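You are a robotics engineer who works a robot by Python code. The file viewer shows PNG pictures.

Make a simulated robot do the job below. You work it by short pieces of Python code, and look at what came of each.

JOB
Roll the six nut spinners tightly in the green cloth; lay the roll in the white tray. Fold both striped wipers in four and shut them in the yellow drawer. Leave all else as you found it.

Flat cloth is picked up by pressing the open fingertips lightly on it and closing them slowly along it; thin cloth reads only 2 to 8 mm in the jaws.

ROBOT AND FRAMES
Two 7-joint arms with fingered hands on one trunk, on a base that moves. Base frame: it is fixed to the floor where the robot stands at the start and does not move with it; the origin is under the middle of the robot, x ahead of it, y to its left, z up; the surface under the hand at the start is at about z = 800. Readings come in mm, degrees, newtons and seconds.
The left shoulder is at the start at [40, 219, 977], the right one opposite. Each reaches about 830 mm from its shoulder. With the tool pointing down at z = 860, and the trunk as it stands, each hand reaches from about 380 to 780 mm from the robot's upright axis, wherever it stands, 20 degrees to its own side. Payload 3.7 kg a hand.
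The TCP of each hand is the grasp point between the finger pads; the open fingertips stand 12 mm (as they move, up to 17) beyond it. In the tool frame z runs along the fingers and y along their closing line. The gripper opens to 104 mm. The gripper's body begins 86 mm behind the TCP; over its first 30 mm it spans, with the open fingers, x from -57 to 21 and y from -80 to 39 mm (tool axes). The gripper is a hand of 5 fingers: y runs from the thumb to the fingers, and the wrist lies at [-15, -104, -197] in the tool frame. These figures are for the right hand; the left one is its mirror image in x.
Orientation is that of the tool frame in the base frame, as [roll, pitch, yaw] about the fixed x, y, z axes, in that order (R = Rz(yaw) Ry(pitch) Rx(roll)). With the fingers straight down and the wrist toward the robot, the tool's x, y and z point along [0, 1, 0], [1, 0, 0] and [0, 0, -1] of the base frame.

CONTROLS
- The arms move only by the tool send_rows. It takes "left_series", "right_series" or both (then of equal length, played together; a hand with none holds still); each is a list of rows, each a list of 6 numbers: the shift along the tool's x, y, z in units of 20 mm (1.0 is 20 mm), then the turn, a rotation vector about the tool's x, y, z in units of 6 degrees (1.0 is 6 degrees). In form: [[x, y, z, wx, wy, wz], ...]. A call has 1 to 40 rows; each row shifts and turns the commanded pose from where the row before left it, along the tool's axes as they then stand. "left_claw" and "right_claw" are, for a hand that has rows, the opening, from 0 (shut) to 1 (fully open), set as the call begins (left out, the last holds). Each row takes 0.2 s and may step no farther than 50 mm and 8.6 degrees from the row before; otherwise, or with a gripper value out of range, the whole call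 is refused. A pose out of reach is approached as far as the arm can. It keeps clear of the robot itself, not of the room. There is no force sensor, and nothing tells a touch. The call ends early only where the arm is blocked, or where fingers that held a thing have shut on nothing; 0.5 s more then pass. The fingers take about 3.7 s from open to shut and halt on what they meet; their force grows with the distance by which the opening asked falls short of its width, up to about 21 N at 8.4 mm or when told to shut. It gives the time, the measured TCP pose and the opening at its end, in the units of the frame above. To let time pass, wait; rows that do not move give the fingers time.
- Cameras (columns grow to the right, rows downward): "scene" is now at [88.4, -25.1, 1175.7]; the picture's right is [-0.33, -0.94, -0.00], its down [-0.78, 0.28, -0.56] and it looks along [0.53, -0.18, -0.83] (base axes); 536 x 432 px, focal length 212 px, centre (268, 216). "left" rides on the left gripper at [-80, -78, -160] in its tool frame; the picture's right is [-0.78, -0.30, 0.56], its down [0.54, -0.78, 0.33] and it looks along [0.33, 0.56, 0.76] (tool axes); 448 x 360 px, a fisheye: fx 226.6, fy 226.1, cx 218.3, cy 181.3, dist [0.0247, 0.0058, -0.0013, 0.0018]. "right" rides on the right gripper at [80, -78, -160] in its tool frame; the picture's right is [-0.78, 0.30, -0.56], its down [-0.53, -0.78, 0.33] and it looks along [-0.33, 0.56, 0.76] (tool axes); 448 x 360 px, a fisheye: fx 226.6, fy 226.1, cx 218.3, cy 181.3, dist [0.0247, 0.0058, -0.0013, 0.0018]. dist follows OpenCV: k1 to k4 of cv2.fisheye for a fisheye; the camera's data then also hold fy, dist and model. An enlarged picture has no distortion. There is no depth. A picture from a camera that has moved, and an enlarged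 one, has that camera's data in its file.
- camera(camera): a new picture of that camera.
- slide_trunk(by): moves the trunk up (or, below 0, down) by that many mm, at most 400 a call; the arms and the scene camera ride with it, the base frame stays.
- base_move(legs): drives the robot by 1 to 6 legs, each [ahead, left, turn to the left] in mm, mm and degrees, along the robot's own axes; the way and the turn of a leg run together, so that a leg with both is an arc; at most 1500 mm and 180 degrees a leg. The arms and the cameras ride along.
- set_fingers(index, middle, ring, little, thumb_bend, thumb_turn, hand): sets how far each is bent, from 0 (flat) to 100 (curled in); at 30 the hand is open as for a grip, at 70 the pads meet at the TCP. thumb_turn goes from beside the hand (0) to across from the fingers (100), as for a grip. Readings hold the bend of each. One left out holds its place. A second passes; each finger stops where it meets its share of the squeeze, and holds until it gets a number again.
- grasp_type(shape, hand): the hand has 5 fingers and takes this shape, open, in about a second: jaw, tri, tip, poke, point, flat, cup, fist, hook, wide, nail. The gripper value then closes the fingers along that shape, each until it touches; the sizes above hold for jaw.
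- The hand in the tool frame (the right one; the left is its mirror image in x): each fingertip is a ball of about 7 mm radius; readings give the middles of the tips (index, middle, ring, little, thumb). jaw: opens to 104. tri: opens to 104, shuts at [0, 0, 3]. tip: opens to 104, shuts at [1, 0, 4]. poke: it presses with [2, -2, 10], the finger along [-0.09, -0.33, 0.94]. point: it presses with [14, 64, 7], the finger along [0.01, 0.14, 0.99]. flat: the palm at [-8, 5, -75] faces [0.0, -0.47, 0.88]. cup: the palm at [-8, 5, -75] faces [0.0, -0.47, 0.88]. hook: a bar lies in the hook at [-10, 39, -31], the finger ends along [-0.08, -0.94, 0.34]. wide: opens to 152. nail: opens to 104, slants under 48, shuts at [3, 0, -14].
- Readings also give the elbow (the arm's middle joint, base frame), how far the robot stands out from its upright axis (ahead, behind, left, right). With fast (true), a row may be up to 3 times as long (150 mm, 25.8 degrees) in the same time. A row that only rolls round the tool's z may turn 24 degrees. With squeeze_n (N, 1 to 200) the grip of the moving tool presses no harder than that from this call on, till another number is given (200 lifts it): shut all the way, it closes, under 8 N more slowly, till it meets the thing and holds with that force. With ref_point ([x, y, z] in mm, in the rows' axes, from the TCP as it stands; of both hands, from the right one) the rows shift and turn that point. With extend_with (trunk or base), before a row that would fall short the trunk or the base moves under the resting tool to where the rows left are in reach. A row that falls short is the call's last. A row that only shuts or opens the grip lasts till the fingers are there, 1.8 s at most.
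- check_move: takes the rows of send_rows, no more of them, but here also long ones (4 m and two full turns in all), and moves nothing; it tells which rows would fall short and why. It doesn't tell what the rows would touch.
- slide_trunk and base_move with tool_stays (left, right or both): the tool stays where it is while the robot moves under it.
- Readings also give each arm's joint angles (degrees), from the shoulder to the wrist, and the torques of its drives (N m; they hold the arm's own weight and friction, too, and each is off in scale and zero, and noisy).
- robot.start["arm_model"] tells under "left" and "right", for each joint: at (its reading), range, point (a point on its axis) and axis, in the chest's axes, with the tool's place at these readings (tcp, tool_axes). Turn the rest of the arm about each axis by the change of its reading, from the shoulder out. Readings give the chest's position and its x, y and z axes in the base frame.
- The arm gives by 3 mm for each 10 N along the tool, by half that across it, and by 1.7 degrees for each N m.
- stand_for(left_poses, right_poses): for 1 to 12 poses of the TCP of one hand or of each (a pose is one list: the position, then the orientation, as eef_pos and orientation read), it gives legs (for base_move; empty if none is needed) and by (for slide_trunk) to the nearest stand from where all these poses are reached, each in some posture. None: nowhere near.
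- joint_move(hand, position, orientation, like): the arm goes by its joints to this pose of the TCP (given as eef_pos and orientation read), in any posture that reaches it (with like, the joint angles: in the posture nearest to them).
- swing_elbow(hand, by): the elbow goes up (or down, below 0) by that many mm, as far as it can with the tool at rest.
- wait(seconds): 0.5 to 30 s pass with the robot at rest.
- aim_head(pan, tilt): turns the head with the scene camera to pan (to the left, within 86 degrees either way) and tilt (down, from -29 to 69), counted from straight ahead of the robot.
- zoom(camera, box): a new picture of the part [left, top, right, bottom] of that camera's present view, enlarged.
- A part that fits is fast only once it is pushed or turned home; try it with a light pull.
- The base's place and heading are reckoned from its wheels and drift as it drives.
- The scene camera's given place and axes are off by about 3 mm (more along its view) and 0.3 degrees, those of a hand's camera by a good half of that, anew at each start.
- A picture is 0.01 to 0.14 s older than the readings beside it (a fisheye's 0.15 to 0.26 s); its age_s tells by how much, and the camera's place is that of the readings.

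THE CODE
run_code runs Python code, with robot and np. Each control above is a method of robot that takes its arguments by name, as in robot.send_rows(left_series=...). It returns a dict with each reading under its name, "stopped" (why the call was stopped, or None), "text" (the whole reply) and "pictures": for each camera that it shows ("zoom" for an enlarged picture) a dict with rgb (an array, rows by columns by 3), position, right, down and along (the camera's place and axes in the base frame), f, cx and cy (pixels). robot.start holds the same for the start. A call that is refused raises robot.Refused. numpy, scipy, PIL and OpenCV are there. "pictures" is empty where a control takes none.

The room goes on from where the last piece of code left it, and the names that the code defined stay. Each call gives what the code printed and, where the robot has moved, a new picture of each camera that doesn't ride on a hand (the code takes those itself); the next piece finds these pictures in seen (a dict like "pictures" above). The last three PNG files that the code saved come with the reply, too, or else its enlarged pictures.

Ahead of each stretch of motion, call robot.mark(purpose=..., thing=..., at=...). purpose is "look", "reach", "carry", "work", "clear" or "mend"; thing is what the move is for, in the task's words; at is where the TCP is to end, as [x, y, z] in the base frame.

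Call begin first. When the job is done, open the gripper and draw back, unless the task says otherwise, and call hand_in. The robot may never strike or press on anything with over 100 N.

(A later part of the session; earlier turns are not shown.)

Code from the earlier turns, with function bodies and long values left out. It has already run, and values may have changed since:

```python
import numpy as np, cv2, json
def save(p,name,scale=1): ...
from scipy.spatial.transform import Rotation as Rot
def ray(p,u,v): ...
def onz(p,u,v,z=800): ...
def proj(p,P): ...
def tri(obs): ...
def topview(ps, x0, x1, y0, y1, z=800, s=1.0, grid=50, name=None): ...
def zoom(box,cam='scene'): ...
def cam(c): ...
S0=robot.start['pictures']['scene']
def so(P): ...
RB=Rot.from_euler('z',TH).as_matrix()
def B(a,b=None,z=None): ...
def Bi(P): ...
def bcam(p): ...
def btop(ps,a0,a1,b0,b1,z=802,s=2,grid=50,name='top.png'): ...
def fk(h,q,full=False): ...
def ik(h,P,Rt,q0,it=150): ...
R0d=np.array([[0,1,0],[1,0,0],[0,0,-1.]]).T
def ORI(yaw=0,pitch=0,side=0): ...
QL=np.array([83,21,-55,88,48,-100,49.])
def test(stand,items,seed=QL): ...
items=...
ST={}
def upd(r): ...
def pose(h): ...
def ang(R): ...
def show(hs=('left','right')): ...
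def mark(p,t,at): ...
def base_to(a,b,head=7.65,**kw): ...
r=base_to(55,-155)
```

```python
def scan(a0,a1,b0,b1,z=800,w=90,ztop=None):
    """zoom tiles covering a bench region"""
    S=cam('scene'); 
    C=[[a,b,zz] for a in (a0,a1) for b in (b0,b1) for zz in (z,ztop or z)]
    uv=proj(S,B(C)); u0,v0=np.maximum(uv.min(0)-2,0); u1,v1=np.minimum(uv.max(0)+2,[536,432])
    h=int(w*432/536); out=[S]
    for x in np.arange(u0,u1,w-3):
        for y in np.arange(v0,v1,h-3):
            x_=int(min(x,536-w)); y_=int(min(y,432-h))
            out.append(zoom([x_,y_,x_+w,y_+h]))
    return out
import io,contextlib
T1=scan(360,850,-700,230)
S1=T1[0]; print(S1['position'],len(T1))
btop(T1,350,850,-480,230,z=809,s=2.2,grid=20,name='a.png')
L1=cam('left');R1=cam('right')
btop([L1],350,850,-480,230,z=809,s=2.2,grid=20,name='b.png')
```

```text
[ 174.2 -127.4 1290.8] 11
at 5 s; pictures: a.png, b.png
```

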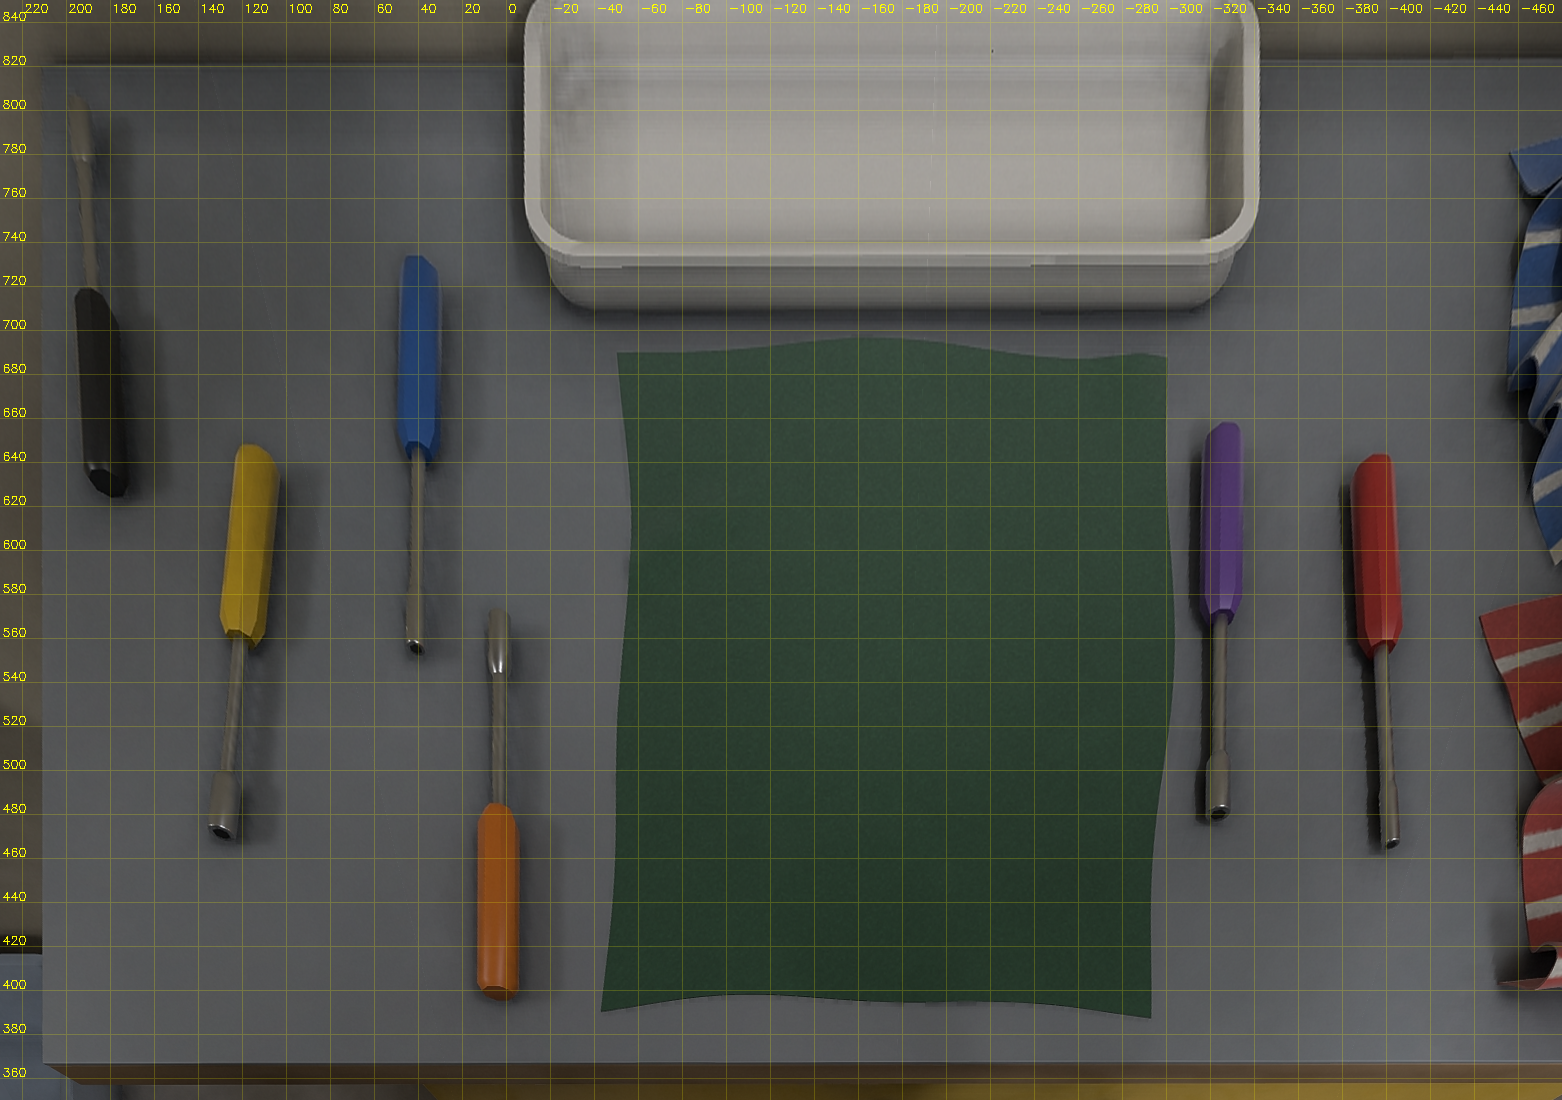

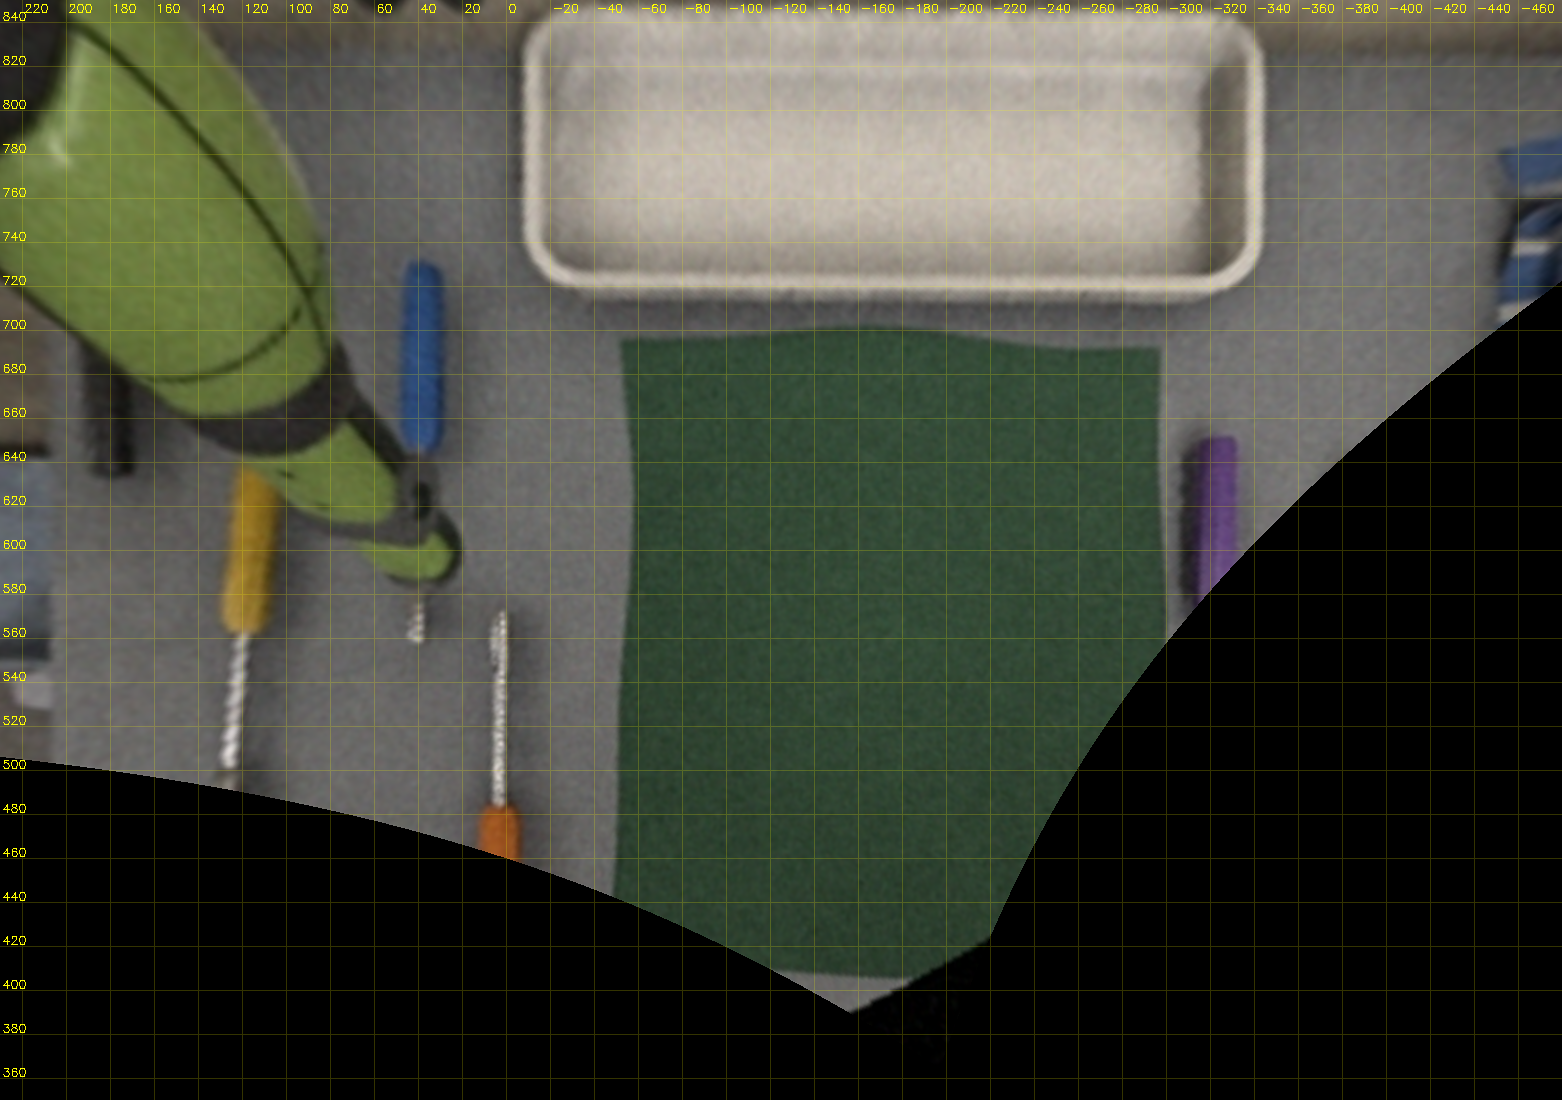

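```python
from scipy.spatial.transform import Slerp
CMD={h:pose(h) for h in ('left','right')}
def sync(h): CMD[h]=pose(h)
def dense(start,wps,blend=25):
    Ps=[np.array(start[0],float)]+[np.array(w[0],float) for w in wps]; Rs=[start[1]]
    for w in wps: Rs.append(w[1] if w[1] is not None else Rs[-1])
    n=len(Ps); sl=Slerp(np.arange(n),Rot.from_matrix(np.array(Rs)))
    def lin(t):
        i=min(int(t),n-2); return Ps[i]+(Ps[i+1]-Ps[i])*(t-i)
    ts=np.linspace(0,n-1,(n-1)*100+1); P=np.array([lin(t) for t in ts])
    for i in range(1,n-1):
        l0=np.linalg.norm(Ps[i]-Ps[i-1]); l1=np.linalg.norm(Ps[i+1]-Ps[i])
        if blend<=0 or min(l0,l1)<1e-6: continue
        r=min(blend,.49*l0,.49*l1); t0=i-r/l0; t1=i+r/l1; A=lin(t0); C=lin(t1)
        for k,t in enumerate(ts):
            if t0<t<t1:
                s=.5*(t-t0)/(i-t0) if t<i else .5+.5*(t-i)/(t1-i)
                P[k]=(1-s)**2*A+2*s*(1-s)*Ps[i]+s*s*C
    return ts,P,sl(ts)
def plan(start,wps,v=42,w=8.0,blend=25,v0=None,v1=None):
    ts,P,R=dense(start,wps,blend)
    ds=np.linalg.norm(np.diff(P,axis=0),axis=1); da=np.degrees((R[:-1].inv()*R[1:]).magnitude())
    s=np.r_[0,np.cumsum(ds)]; sm=(s[1:]+s[:-1])/2; vv=np.full(len(ds),float(v))
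    if v0: vv=np.minimum(vv,v0+0.6*sm)
    if v1: vv=np.minimum(vv,v1+0.6*(s[-1]-sm))
    c=np.r_[0,np.cumsum(np.maximum(ds/vv,da/w)+1e-9)]
    return P,R,c
def sample(pl,N):
    P,R,c=pl; cs=np.linspace(0,c[-1],N+1)[1:]; cs[-1]=c[-1]
    Pp=np.stack([np.interp(cs,c,P[:,k]) for k in range(3)],1); Rp=Slerp(c,R)(cs).as_matrix()
    return list(zip(Pp,Rp))
def torows(start,poses):
    rows=[];P,R=start
    for Q,S in poses:
        rows.append([float(x) for x in np.r_[R.T@(Q-P)/20,np.degrees(Rot.from_matrix(R.T@S).as_rotvec())/6]]); P,R=Q,S
    return rows
def mkposes(left,right,minrows=1,**kw):
    pls={h:plan(CMD[h],w,**kw) for h,w in (('left',left),('right',right)) if w}
    N=max(minrows,max(int(np.ceil(p[2][-1]-1e-6)) for p in pls.values()))
    return {h:sample(p,N) for h,p in pls.items()}
def play(poses,lc=None,rc=None,quiet=False,**kw):
    N=len(next(iter(poses.values()))); r=None
    for i in range(0,N,40):
        a=dict(kw)
        for h,ps in poses.items():
            a[h+'_series']=torows(CMD[h],ps[i:i+40])
            c=lc if h=='left' else rc
            if c is not None and i==0: a[h+'_claw']=float(np.clip(c/104,0,1))
        r=upd(robot.send_rows(**a))
        for h,ps in poses.items(): CMD[h]=ps[i:i+40][-1]
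        if r.get('stopped'):
            for h in poses: sync(h)
            break
    if not quiet:
        for h in poses:
            P,R=pose(h); print(h,N,'rows ->',np.round(P,1),ang(R),'err',np.round(P-CMD[h][0],1),round(np.degrees(Rot.from_matrix(R.T@CMD[h][1]).magnitude()),1),'open',ST[h+'_opening'])
    return r
def go(left=None,right=None,lc=None,rc=None,squeeze=None,minrows=1,**kw):
    ex={'squeeze_n':squeeze} if squeeze else {}
    return play(mkposes(left,right,minrows,**kw),lc,rc,**ex)
def chk(left=None,right=None,**kw):
    ps=mkposes(left,right,**kw)
    r=robot.check_move(**{h+'_series':torows(CMD[h],p[:40]) for h,p in ps.items()}); print(len(next(iter(ps.values()))),'rows:',r['text']); return r
def grip(lc=None,rc=None,n=1,squeeze=None):
    ps={h:[CMD[h]]*n for h,c in (('left',lc),('right',rc)) if c is not None}
    return play(ps,lc,rc,**({'squeeze_n':squeeze} if squeeze else {}))
def chest(): return Bi(ST['chest position']),RB.T@np.array(ST['chest axes']).T
def ikb(h,P,R,seed=QL):
    c,C=chest(); return ik(h,C.T@(np.array(P,float)-c),C.T@R,seed,80)
def jmove(h,P,R,like=None):
    kw={} if like is None else {'like':[float(x) for x in like]}
    r=upd(robot.joint_move(hand=h,position=[float(x) for x in B(P)],orientation=[float(x) for x in Rot.from_matrix(RB@R).as_euler('xyz',degrees=True)],**kw)); sync(h); return r
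def tips(h):
    P,R=pose(h); return P+np.array(ST[h+'_fingertips'])@R.T
qg,e,m=ikb('right',(590,-325,900),ORI(89)); print(qg,e,m)
q0=np.array(ST['right_joint angles']); c,C=chest()
for s in np.linspace(0,1,9):
    P,R,pts,_=fk('right',q0+(qg-q0)*s,True); print(np.round(c+C@P),np.round(c+C@pts[3]),np.round(c+C@pts[5]),ang(C@R))
chk(right=[((590,-325,900),ORI(89)),((590,-325,815),None),((590,-325,870),None),((515,-200,840),ORI(0))])
chk(left=[((666,40,880),ORI(-91)),((666,40,815),None),((666,40,870),None),((500,-145,840),ORI(0))])
```

```text
[ 75.96227974  39.2106763  -62.0337692   73.73915425 105.10478398
 -84.58068916 -56.6727573 ] 3.2315433897302113e-13 30.419310839994935
[ 509. -542. 1026.] [ 125. -642. 1238.] [ 405. -558. 1223.] [ 0.  -0.2  0.4]
[ 496. -591. 1007.] [ 103. -666. 1188.] [ 392. -619. 1203.] [ 0.3 -0.3  3.6]
[ 489. -612.  972.] [ 100. -681. 1133.] [ 391. -660. 1167.] [ 4.2 -0.8  7.5]
[ 495. -603.  932.] [ 117. -684. 1081.] [ 407. -676. 1124.] [12.  -0.8 11.4]
[ 511. -569.  899.] [ 149. -677. 1037.] [ 439. -668. 1086.] [23.2  0.4 14. ]
[ 534. -516.  878.] [ 195. -659. 1008.] [ 483. -635. 1060.] [37.1  2.5 14.4]
[ 557. -453.  872.] [ 247. -632.  996.] [ 531. -581. 1054.] [53.3  4.3 11.7]
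[ 577. -387.  880.] [ 300. -597. 1003.] [ 573. -510. 1067.] [71.   4.   6.4]
[ 590. -325.  900.] [ 346. -554. 1028.] [ 603. -430. 1097.] [89. -0. -0.]
25 rows: right hand would fall short: row 13, 24, 25 (row 13: joint 1, 2, 5 at its end (1 is at the shoulder); short by 31.0 mm and 0.0 degrees; another posture of the arm reaches the last pose; with extend_with the robot looks for a place from which the rows are in reach)
right fingertips at the last pose, as now bent (base frame): [[593.0, -115.0, 838.0], [596.0, -132.0, 837.0], [598.0, -149.0, 841.0], [598.0, -164.0, 860.0], [478.0, -137.0, 839.0]]
25 rows: every row is in reach
left fingertips at the last pose, as now bent (base frame): [[572.0, -75.0, 838.0], [571.0, -58.0, 837.0], [570.0, -41.0, 841.0], [565.0, -26.0, 860.0], [456.0, -84.0, 839.0]]
at 5 s; pictures: scene
```

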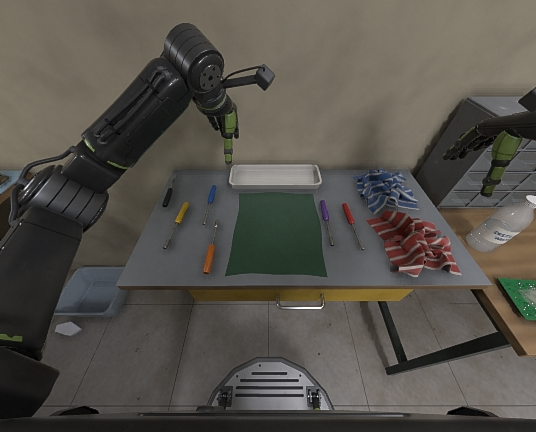

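```python
print(Bi(onz(S1,482,240,780)),Bi(onz(S1,531,202,980)),Bi(onz(S1,531,202,950)))
X,e=tri([(S0,411,100),(S1,481,241)]);print(Bi(X),e)
X,e=tri([(S0,423,127),(S1,499,279)]);print('pcb',Bi(X),e)
qg,e,m=ikb('right',(590,-325,950),ORI(89)); print(qg,e,m)
for s in np.linspace(0,1,9):
    P,R,pts,_=fk('right',q0+(qg-q0)*s,True); print(np.round(c+C@P),np.round(c+C@pts[3]),np.round(c+C@pts[5]),ang(C@R))
save(zoom([416,90,536,290]),'a.png',1.5)
```

```text
[ 518.00589536 -776.85061064  780.        ] [ 472.73585314 -698.54904082  980.        ] [ 503.33874269 -751.55031455  950.        ]
[ 458.72891706 -689.40217367  849.94033904] [7.246332050883341, 7.246332050883319]
pcb [ 395.51505405 -734.45824517  783.26439329] [0.43903419109498165, 0.43903419109502556]
[ 82.81982907  38.92637798 -63.92415926  72.36830396 108.65379835
 -87.71604203 -54.35648786] 5.684051944567387e-13 27.28395797200443
[ 509. -542. 1026.] [ 125. -642. 1238.] [ 405. -558. 1223.] [ 0.  -0.2  0.4]
[ 495. -591. 1011.] [ 102. -667. 1187.] [ 391. -620. 1207.] [-0.2 -0.1  4.2]
[ 489. -611.  980.] [  99. -681. 1133.] [ 389. -662. 1173.] [ 3.6 -0.4  8.7]
[ 496. -600.  945.] [ 117. -684. 1081.] [ 405. -679. 1134.] [11.4 -0.1 13.1]
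[ 514. -564.  917.] [ 153. -677. 1040.] [ 440. -670. 1100.] [22.8  1.5 15.9]
[ 538. -511.  904.] [ 201. -659. 1015.] [ 486. -636. 1082.] [37.  4. 16.]
[ 561. -448.  906.] [ 255. -632. 1009.] [ 535. -581. 1084.] [53.5  5.8 12.8]
[ 579. -384.  923.] [ 308. -596. 1024.] [ 577. -510. 1107.] [71.3  4.9  6.8]
[ 590. -325.  950.] [ 352. -553. 1058.] [ 603. -430. 1147.] [89. -0. -0.]
at 5 s; pictures: a.png
```

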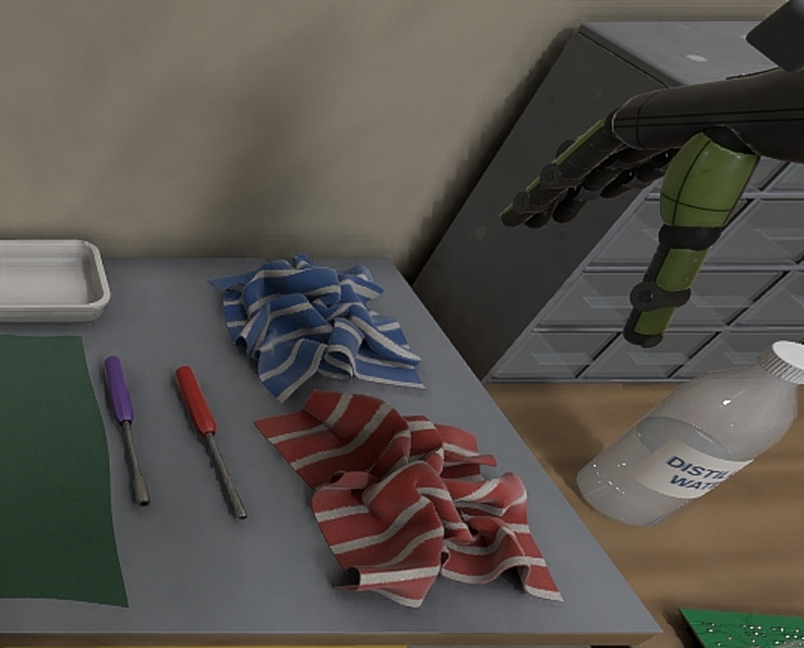

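```python
mark('reach','blue nut spinner',(666,40,835))
upd(robot.grasp_type(shape='tri',hand='left'))
print(ST['left_fingertips'],ST['left_bend'])
go(left=[((666,40,890),ORI(-90.5)),((666,40,838),None)],lc=40,v1=12)
print(ST['left_fingertips'],ST['left_bend'],ST['left_opening'])
print(tips('left'))
L=cam('left'); save(L,'l.png',2)
uv=proj(cam('scene'),B(666,40,820)); save(zoom([uv[0]-45,uv[1]-40,uv[0]+45,uv[1]+32]),'a.png',1.5)
```

```text
[[-7.6, 57.4, 3.3], [9.0, 58.8, 4.0], [25.3, -6.8, -51.2], [36.8, -9.2, -56.0], [-0.1, -58.3, 1.5]] [31.0, 30.0, 93.0, 93.0, 30.0, 97.0]
left 14 rows -> [666.5  39.7 839. ] [-90.5   0.1  -0.1] err [ 0.5 -0.3  1. ] 0.1 open 38.2
[[-8.9, 26.9, 3.9], [8.6, 26.8, 4.7], [24.7, -6.7, -54.5], [35.3, -8.3, -62.2], [0.5, -28.0, 2.6]] [55.0, 55.0, 95.0, 96.0, 56.0, 100.0] 38.2
[[657.35592456  12.90543535 835.16249456]
 [674.85464164  12.83606269 834.33177922]
 [691.37965513  46.28224977 893.44503069]
 [702.00807176  47.79373209 901.12371423]
 [667.2845938   67.71483897 836.35026614]]
at 9 s; pictures: scene, l.png, a.png
```

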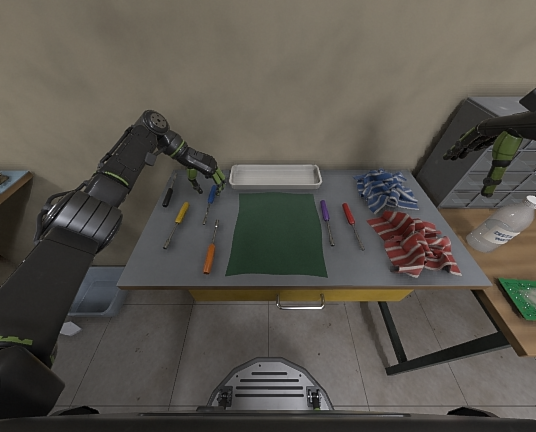

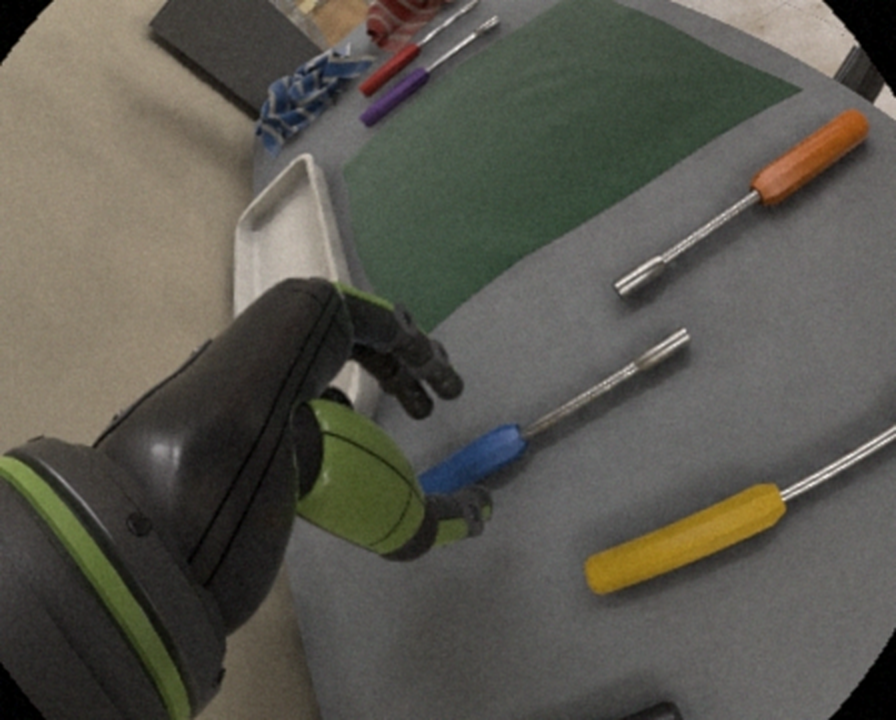

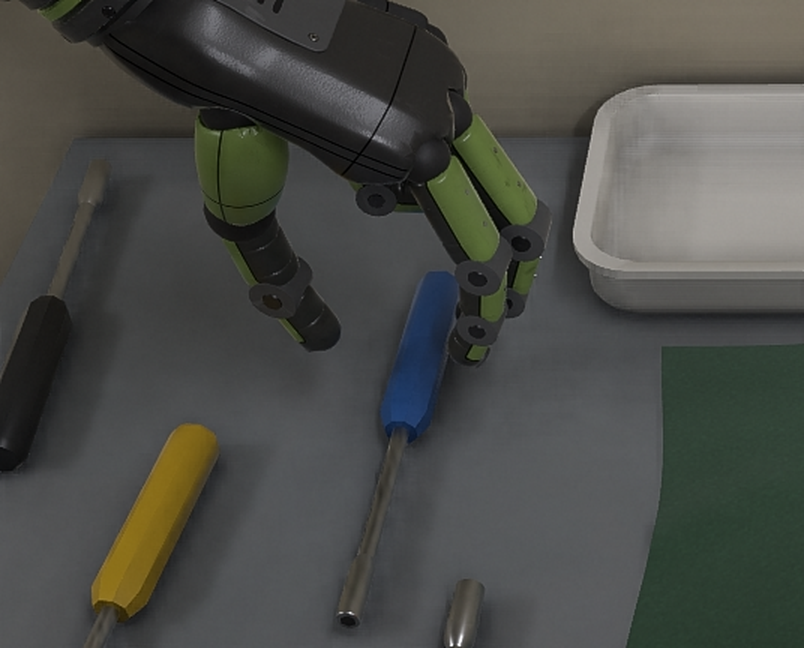

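```python
def sb(S,P): 
    uv=proj(S,B(P)); return (S,uv[0],uv[1])
for nm,P,uv in [('blueJ',(644,40.5,809),(523,435)),('bluetip',(556,41.5,809),(686,335)),('yelJ',(559,120,809),(782,496)),('orJ',(481,4,809),(757,195)),('ortip',(569,4,809),(619,290))]:
    X,e=tri([sb(S1,P),(L,uv[0]/2,uv[1]/2)]); print(nm,np.round(Bi(X),1),np.round(e,1),np.round(Bi(onz(L,uv[0]/2,uv[1]/2,810)),1))
X,e=tri([sb(S1,(390.5,-43,809)),(L,802/2,90/2)]);print('corner',Bi(X),e)
```

```text
blueJ [643.1  40.9 809. ] [0.9 0.9] [642.   42.1 810. ]
bluetip [556.4  42.4 808. ] [0.7 0.7] [556.3  43.7 810. ]
yelJ [559.1 120.8 808.7] [0.6 0.6] [559.  121.3 810. ]
orJ [482.1   4.9 807.1] [0.4 0.4] [483.5   7.  810. ]
ortip [569.    4.6 808.4] [0.7 0.7] [568.7   6.1 810. ]
corner [395.99560859 -40.14185802 797.36734169] [0.3623138020437917, 0.3623138020438133]
at 9 s; pictures: none, as the robot has not moved
```

```python
mark('reach','blue nut spinner',(665,41,813))
go(left=[((665,41,813),ORI(-90.7))],v=14)
grip(lc=0,n=1,squeeze=12)
print(ST['left_fingertips'],ST['left_bend'],ST['left_opening'],ST['time_s'])
```

```text
left 2 rows -> [664.7  41.3 814.4] [-90.6   0.1   0. ] err [-0.3  0.3  1.4] 0.2 open 38.2
left 1 rows -> [664.7  41.6 814.6] [-90.4   0.1  -0.1] err [-0.3  0.6  1.6] 0.3 open 11.3
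[[-8.5, 12.5, 3.9], [8.3, 12.0, 3.6], [25.4, -6.9, -60.8], [35.6, -8.7, -67.2], [0.5, -13.0, 2.5]] [66.0, 66.0, 99.0, 100.0, 66.0, 100.0] 11.3 13.0
at 13 s; pictures: scene
```

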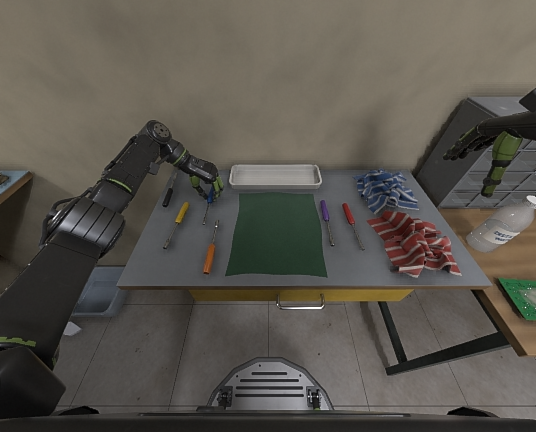

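```python
def look(P,w=90,name='a.png',sc=1.6):
    S=cam('scene'); uv=proj(S,B(P)); h=w*432/536
    x=int(np.clip(uv[0]-w/2,0,536-w)); y=int(np.clip(uv[1]-h/2,0,432-h))
    z=zoom([x,y,x+w,y+int(h)]); save(z,name,sc); return z
def hlook(h,P=None,w=150,name=None,sc=1.6):
    c=cam(h); P=pose(h)[0] if P is None else P; uv=proj(c,B(P)); hh=w*360/448
    x=int(np.clip(uv[0]-w/2,0,448-w)); y=int(np.clip(uv[1]-hh/2,0,360-hh))
    z=zoom([x,y,x+w,y+int(hh)],h); save(z,name or h[0]+'.png',sc); return z
look((665,41,813),60); hlook('left');
```

```text
at 13 s; pictures: a.png, l.png
```

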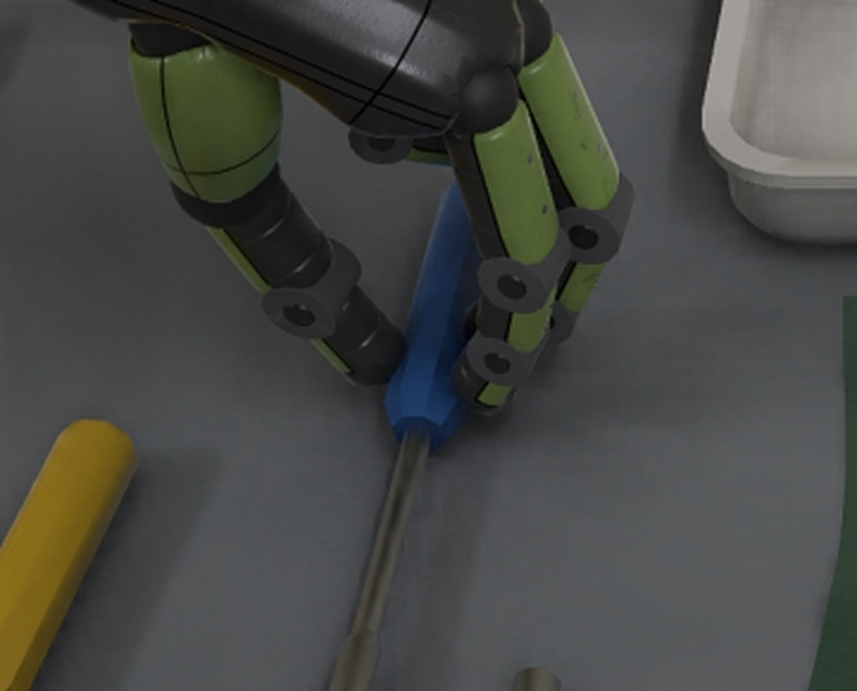

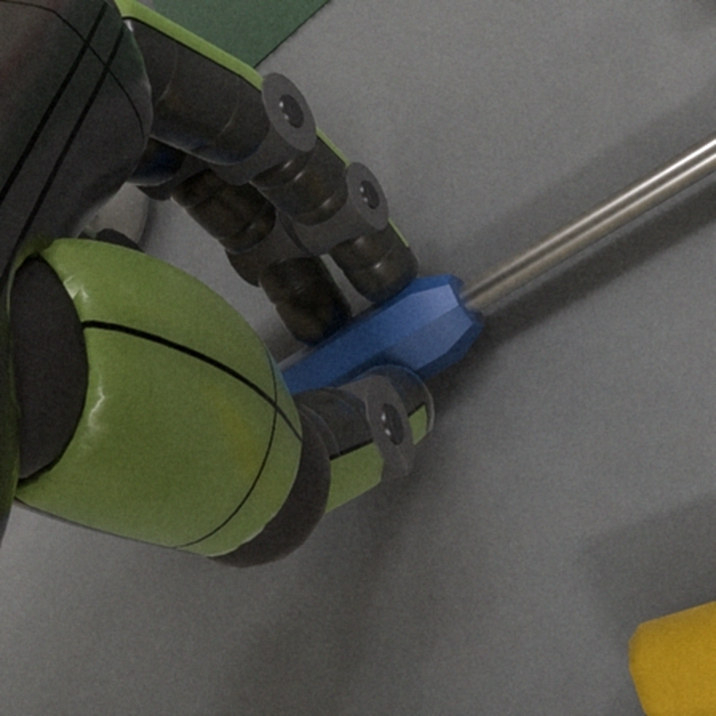

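```python
B0=-172
mark('carry','blue nut spinner',(500,B0+26,815))
go(left=[((660,38,860),ORI(-86)),((510,B0+36,860),ORI(-3)),((500,B0+26,815.5),ORI(0))],v0=10,v1=8)
print(ST['left_opening'])
look((500,B0,813),110); hlook('left',w=220);
```

```text
left 15 rows -> [ 499.7 -145.1  819.7] [0.1 0.2 0.1] err [-0.3  0.9  4.2] 0.3 open 10.5
10.5
at 16 s; pictures: scene, a.png, l.png
```

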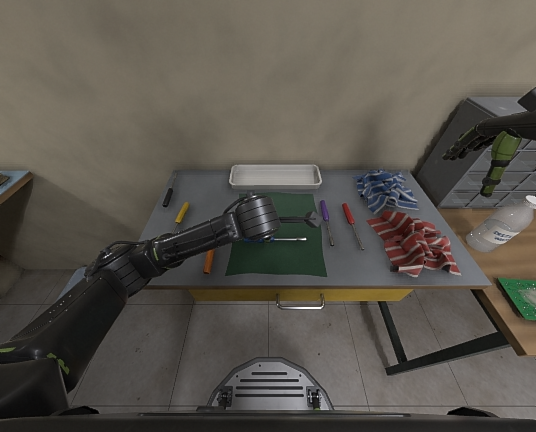

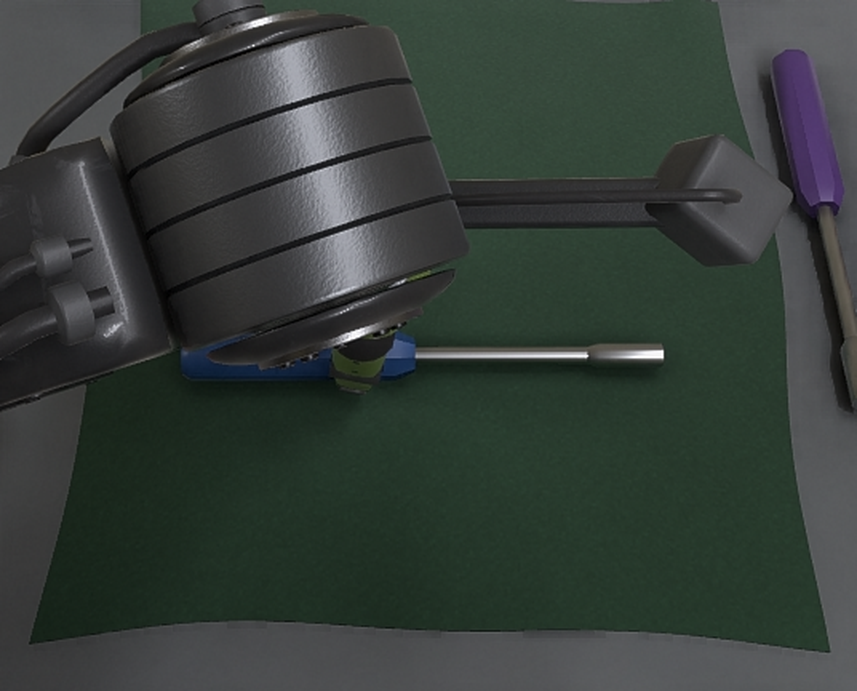

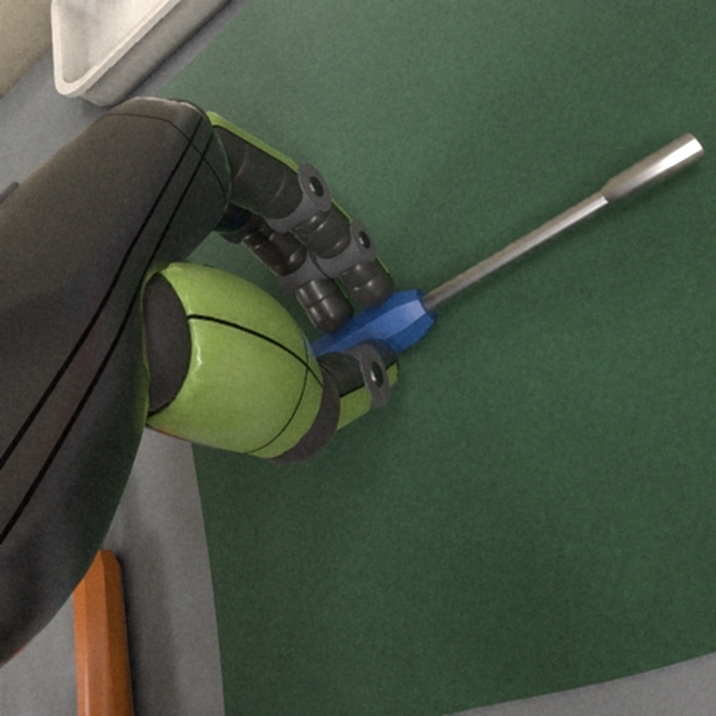

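```python
print(ST['left_joint torques'],ST['left_joint angles'],ST['chest position'])
r=robot.camera(camera='left'); print(r.keys())
upd(robot.wait(seconds=0.5)); show(['left']); print(ST['left_joint torques'],ST['left_fingertips'])
L=cam('left'); S=cam('scene')
zs=look((500,B0,813),110); zl=hlook('left',w=220)
X,e=tri([(zs,663/1.6,354/1.6),(zl,700/1.6,145/1.6)]);print('tip',Bi(X),e)
X,e=tri([(zs,415/1.6,355/1.6),(zl,427/1.6,302/1.6)]);print('J',Bi(X),e)
```

```text
[10.12, -1.32, 2.29, 2.71, -0.2, 0.04, -0.09] [54.2, 15.7, -65.6, 114.1, 22.7, -105.8, 71.2] [74.8, -140.6, 1081.4]
dict_keys(['stopped', 'text', 'taken', 'pictures'])
left [ 499.9 -145.1  819.8] [0.1 0.2 0.1] open 10.5 tri q [  54.   16.  -66.  114.   23. -106.   71.] elb [352. 140. 907.]
t 16.9 base [  57.4 -149.5] 7.5 chest z 1081.3
[9.42, -0.25, 2.42, 3.86, -0.26, 0.09, -0.03] [[-7.8, 10.7, 3.7], [9.2, 10.9, 3.2], [25.8, -4.2, -64.6], [37.2, -6.0, -69.7], [1.4, -10.9, 2.8]]
tip [ 498.74025262 -254.25378469  811.83313941] [0.03955744134596844, 0.03955744134601241]
J [ 501.74826441 -166.26588211  807.44756433] [0.1900805369450652, 0.1900805369450087]
at 17 s; pictures: scene, a.png, l.png
```

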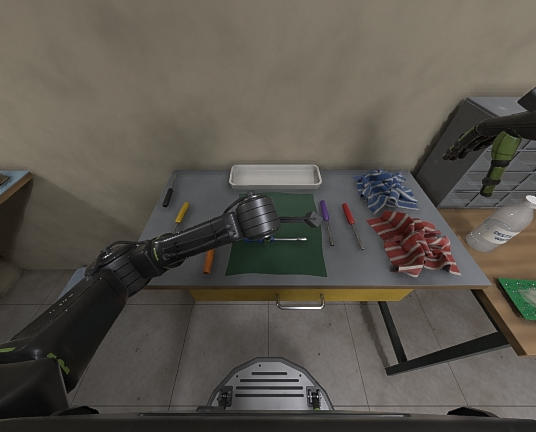

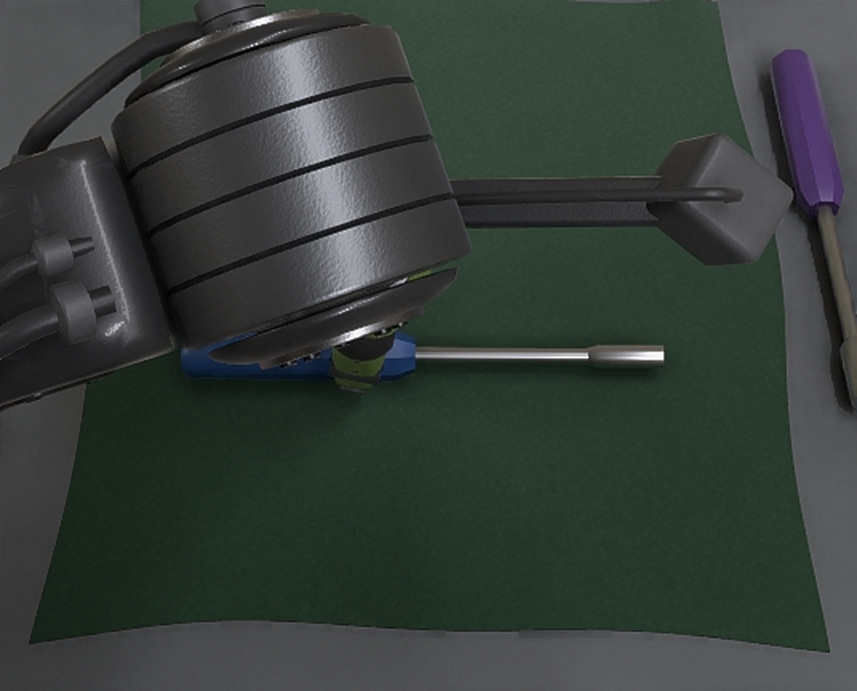

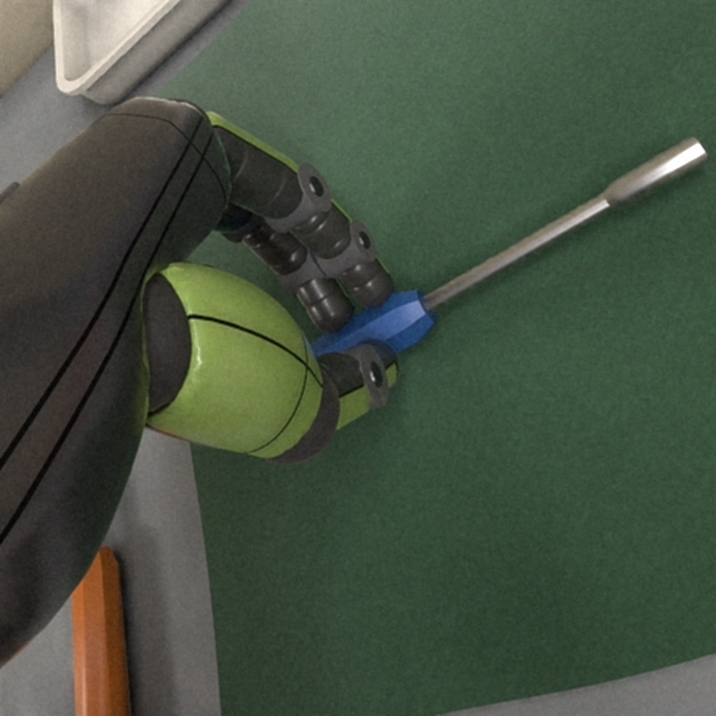

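```python
mark('clear','blue nut spinner',(500,B0+26,860))
grip(lc=38)
mark('reach','yellow nut spinner',(580,119,835))
go(left=[((500,B0+28,868),ORI(-3)),((577,112,868),ORI(-92)),((580,119,835),ORI(-95.6))],v0=12,v1=12)
zl=hlook('left',w=220); zs=look((580,119,813),70)
print(ST['left_fingertips'])
```

```text
left 1 rows -> [ 498.5 -145.3  816.6] [-0.1 -0.   0.2] err [-1.5  0.7  1.1] 0.2 open 39.8
left 15 rows -> [579.1 120.1 836.3] [-95.8   0.2   0. ] err [-0.9  1.1  1.3] 0.2 open 39.8
[[-7.6, 25.7, 3.3], [8.8, 26.5, 3.0], [25.0, -7.1, -55.6], [35.7, -8.1, -62.4], [-0.4, -26.2, 3.1]]
at 22 s; pictures: scene, l.png, a.png
```

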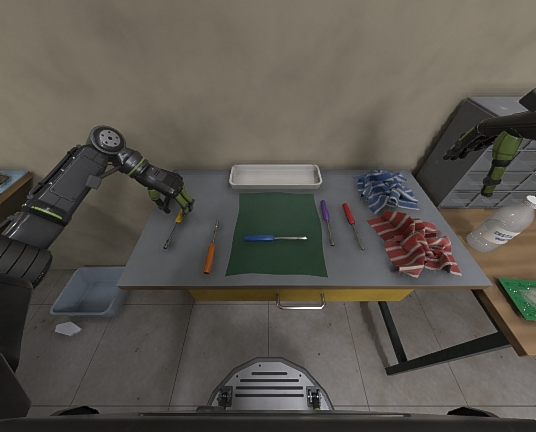

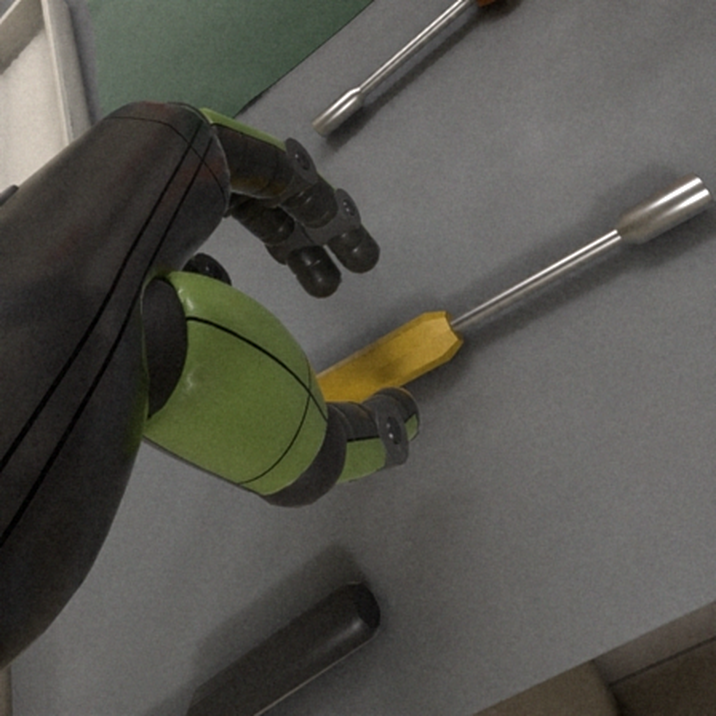

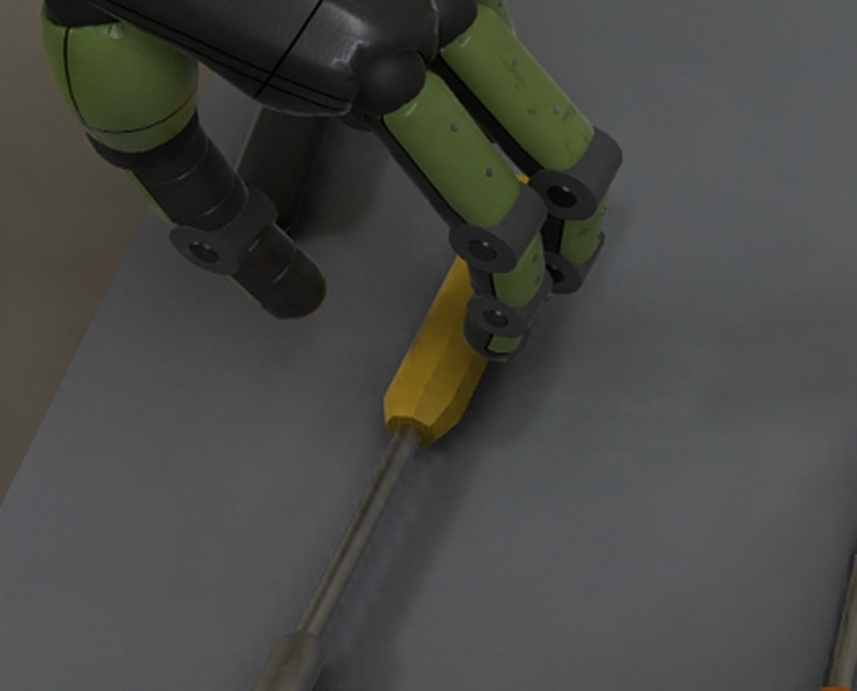

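```python
mark('reach','yellow nut spinner',(581,118,810))
go(left=[((581.5,117.5,809.5),ORI(-95.6))],v=14)
grip(lc=0,squeeze=10)
print(ST['left_fingertips'])
mark('reach','purple nut spinner',(590,-325,835))
upd(robot.grasp_type(shape='tri',hand='right'))
jmove('right',(590,-325,940),ORI(89),like=[75,39,-62,73,106,-85,-56]); show()
go(right=[((590,-325,835),ORI(89))],rc=38,v1=12)
zr=hlook('right',w=220); zs=look((590,-325,813),70); zl=hlook('left',w=150)
print(ST['right_fingertips'],ST['left_fingertips'])
```

```text
left 2 rows -> [580.5 119.2 810.4] [-95.6   0.1   0. ] err [-1.   1.7  0.9] 0.1 open 39.8
left 1 rows -> [580.4 119.  810.7] [-95.7   0.2   0.1] err [-1.1  1.5  1.2] 0.2 open 15.6
[[-7.7, 15.5, 3.2], [8.8, 13.6, 4.7], [25.2, -7.4, -60.6], [36.1, -7.6, -67.0], [-1.2, -11.4, 2.9]]
left [581.  119.3 810.7] [-95.6   0.2   0. ] open 14.8 tri q [ 60.  42. -47.  65.  97. -93. -78.] elb [317. 270. 971.]
right [ 589.8 -325.1  940.2] [89.2  0.1 -0.1] open 102.2 tri q [ 78.  38. -58.  74. 104. -90. -54.] elb [ 351. -550. 1040.]
t 29.5 base [  57.4 -149.5] 7.5 chest z 1081.2
right 4 rows -> [ 589.7 -325.6  834.8] [88.6  0.1  0.1] err [-0.3 -0.6 -0.2] 0.4 open 39.4
[[8.8, 25.1, 3.6], [-8.3, 26.4, 3.3], [-25.3, -7.2, -54.6], [-35.6, -8.2, -61.6], [0.0, -27.9, 3.0]] [[-8.0, 15.1, 2.2], [8.4, 12.6, 2.2], [24.8, -3.8, -66.3], [36.5, -5.2, -71.3], [-0.4, -13.0, 3.2]]
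at 31 s; pictures: scene, r.png, a.png, l.png
```

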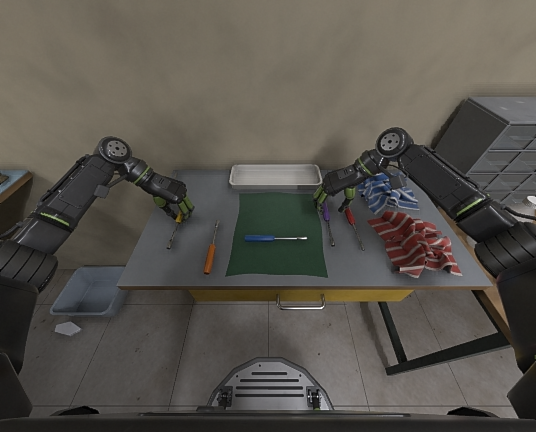

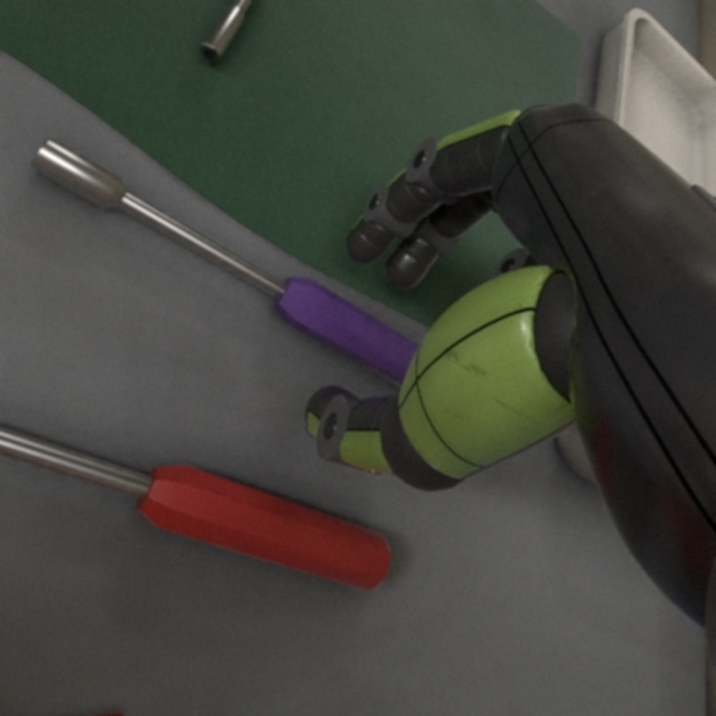

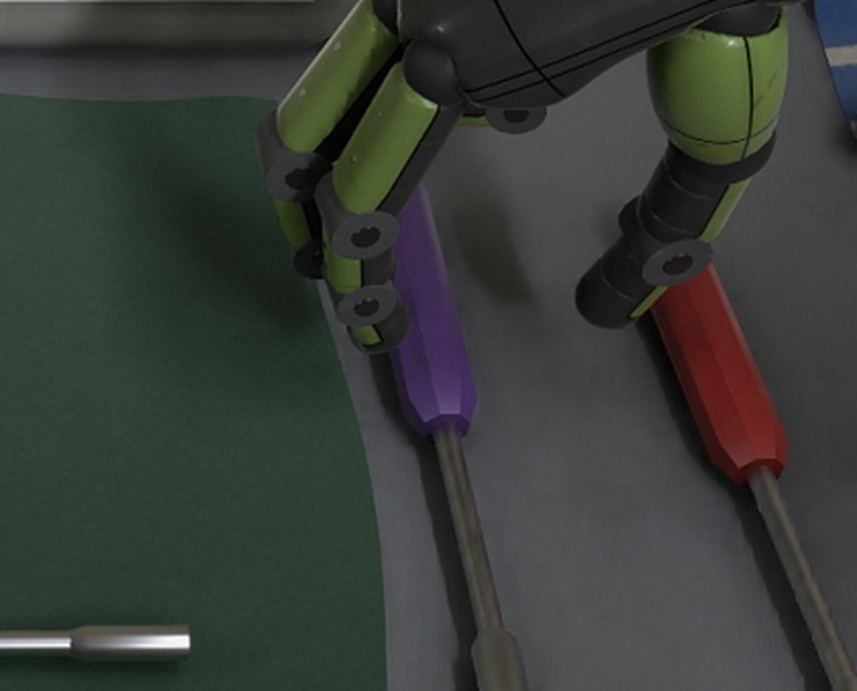

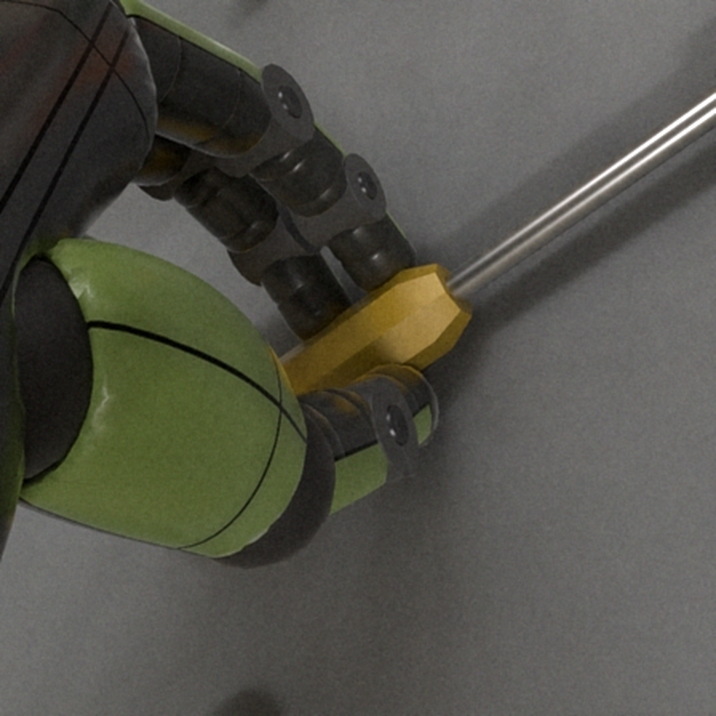

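```python
def T2(pa,ua,pb,ub,sa=1.6,sb_=1.6,nm=''):
    X,e=tri([(pa,ua[0]/sa,ua[1]/sa),(pb,ub[0]/sb_,ub[1]/sb_)]); print(nm,np.round(Bi(X),1),np.round(e,1)); return Bi(X)
T2(zs,(449,427),zr,(281,293),nm='purpleJ')
T2(zs,(764,471),zr,(147,487),nm='redJ')
T2(zs,(189,641),zr,(210,50),nm='bluetip')
X,e=tri([sb(S1,(481,-323,809)),(zr,42/1.6,155/1.6)]);print(Bi(X),e)
# finger tip true position
T2(zs,(606,295),zr,(328,410),nm='thumb'); print(tips('right'))
```

```text
purpleJ [ 563.2 -322.1  818.2] [1.7 1.7]
redJ [ 547.7 -389.9  822.6] [4.1 4.1]
bluetip [ 503.6 -252.5  814.5] [2.4 2.4]
[ 481.38388734 -319.87082743  812.41013616] [3.1561463880892187, 3.1561463880893563]
thumb [ 579.9 -357.   845.8] [1. 1.]
[[ 581.49193878 -300.29338657  831.25917753]
 [ 598.61830902 -299.39715664  831.53160043]
 [ 614.92050072 -333.49169939  889.34311053]
 [ 625.20598935 -334.74658718  896.323367  ]
 [ 589.04167796 -353.48698806  831.75131455]]
at 31 s; pictures: none, as the robot has not moved
```

```python
def offs(obs):
    # true camera = told + d (bench frame)
    A=np.zeros((3,3));b=np.zeros(3);L_=[]
    for p,uv,P in obs:
        o,d=ray(bcam(p),*uv); M=np.eye(3)-np.outer(d,d); A+=M; b+=M@(np.array(P,float)-o); L_.append((M,np.array(P,float)-o))
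    d=np.linalg.solve(A,b); return np.round(d,1),[round(float(np.linalg.norm(M@(q-d))),1) for M,q in L_]
def pz(p,u,v,z,s=1.6): return Bi(onz(p,u/s,v/s,z))
pj=pz(zs,449,427,809); rj=pz(zs,764,471,809); bt=pz(zs,189,641,808); print(pj,rj,bt)
Rf=cam('right'); save(Rf,'r.png',2.5)
print(offs([(zr,(281/1.6,293/1.6),pj),(zr,(147/1.6,487/1.6),rj),(zr,(210/1.6,50/1.6),bt),(zr,(42/1.6,155/1.6),(481,-323,809))]))
print(offs([(L,(523/2,435/2),(644,40.5,809))]*1+[(L,(523/2,435/2),(644,40.5,809))]) if 0 else '')
```

```text
[ 569.16734701 -326.03674603  809.        ] [ 555.24477723 -399.26460604  809.        ] [ 505.71489766 -254.97227552  808.        ]
(array([ -0.3, -12.6,   5.9]), [0.6, 1.3, 2.0, 2.5])
at 31 s; pictures: r.png
```

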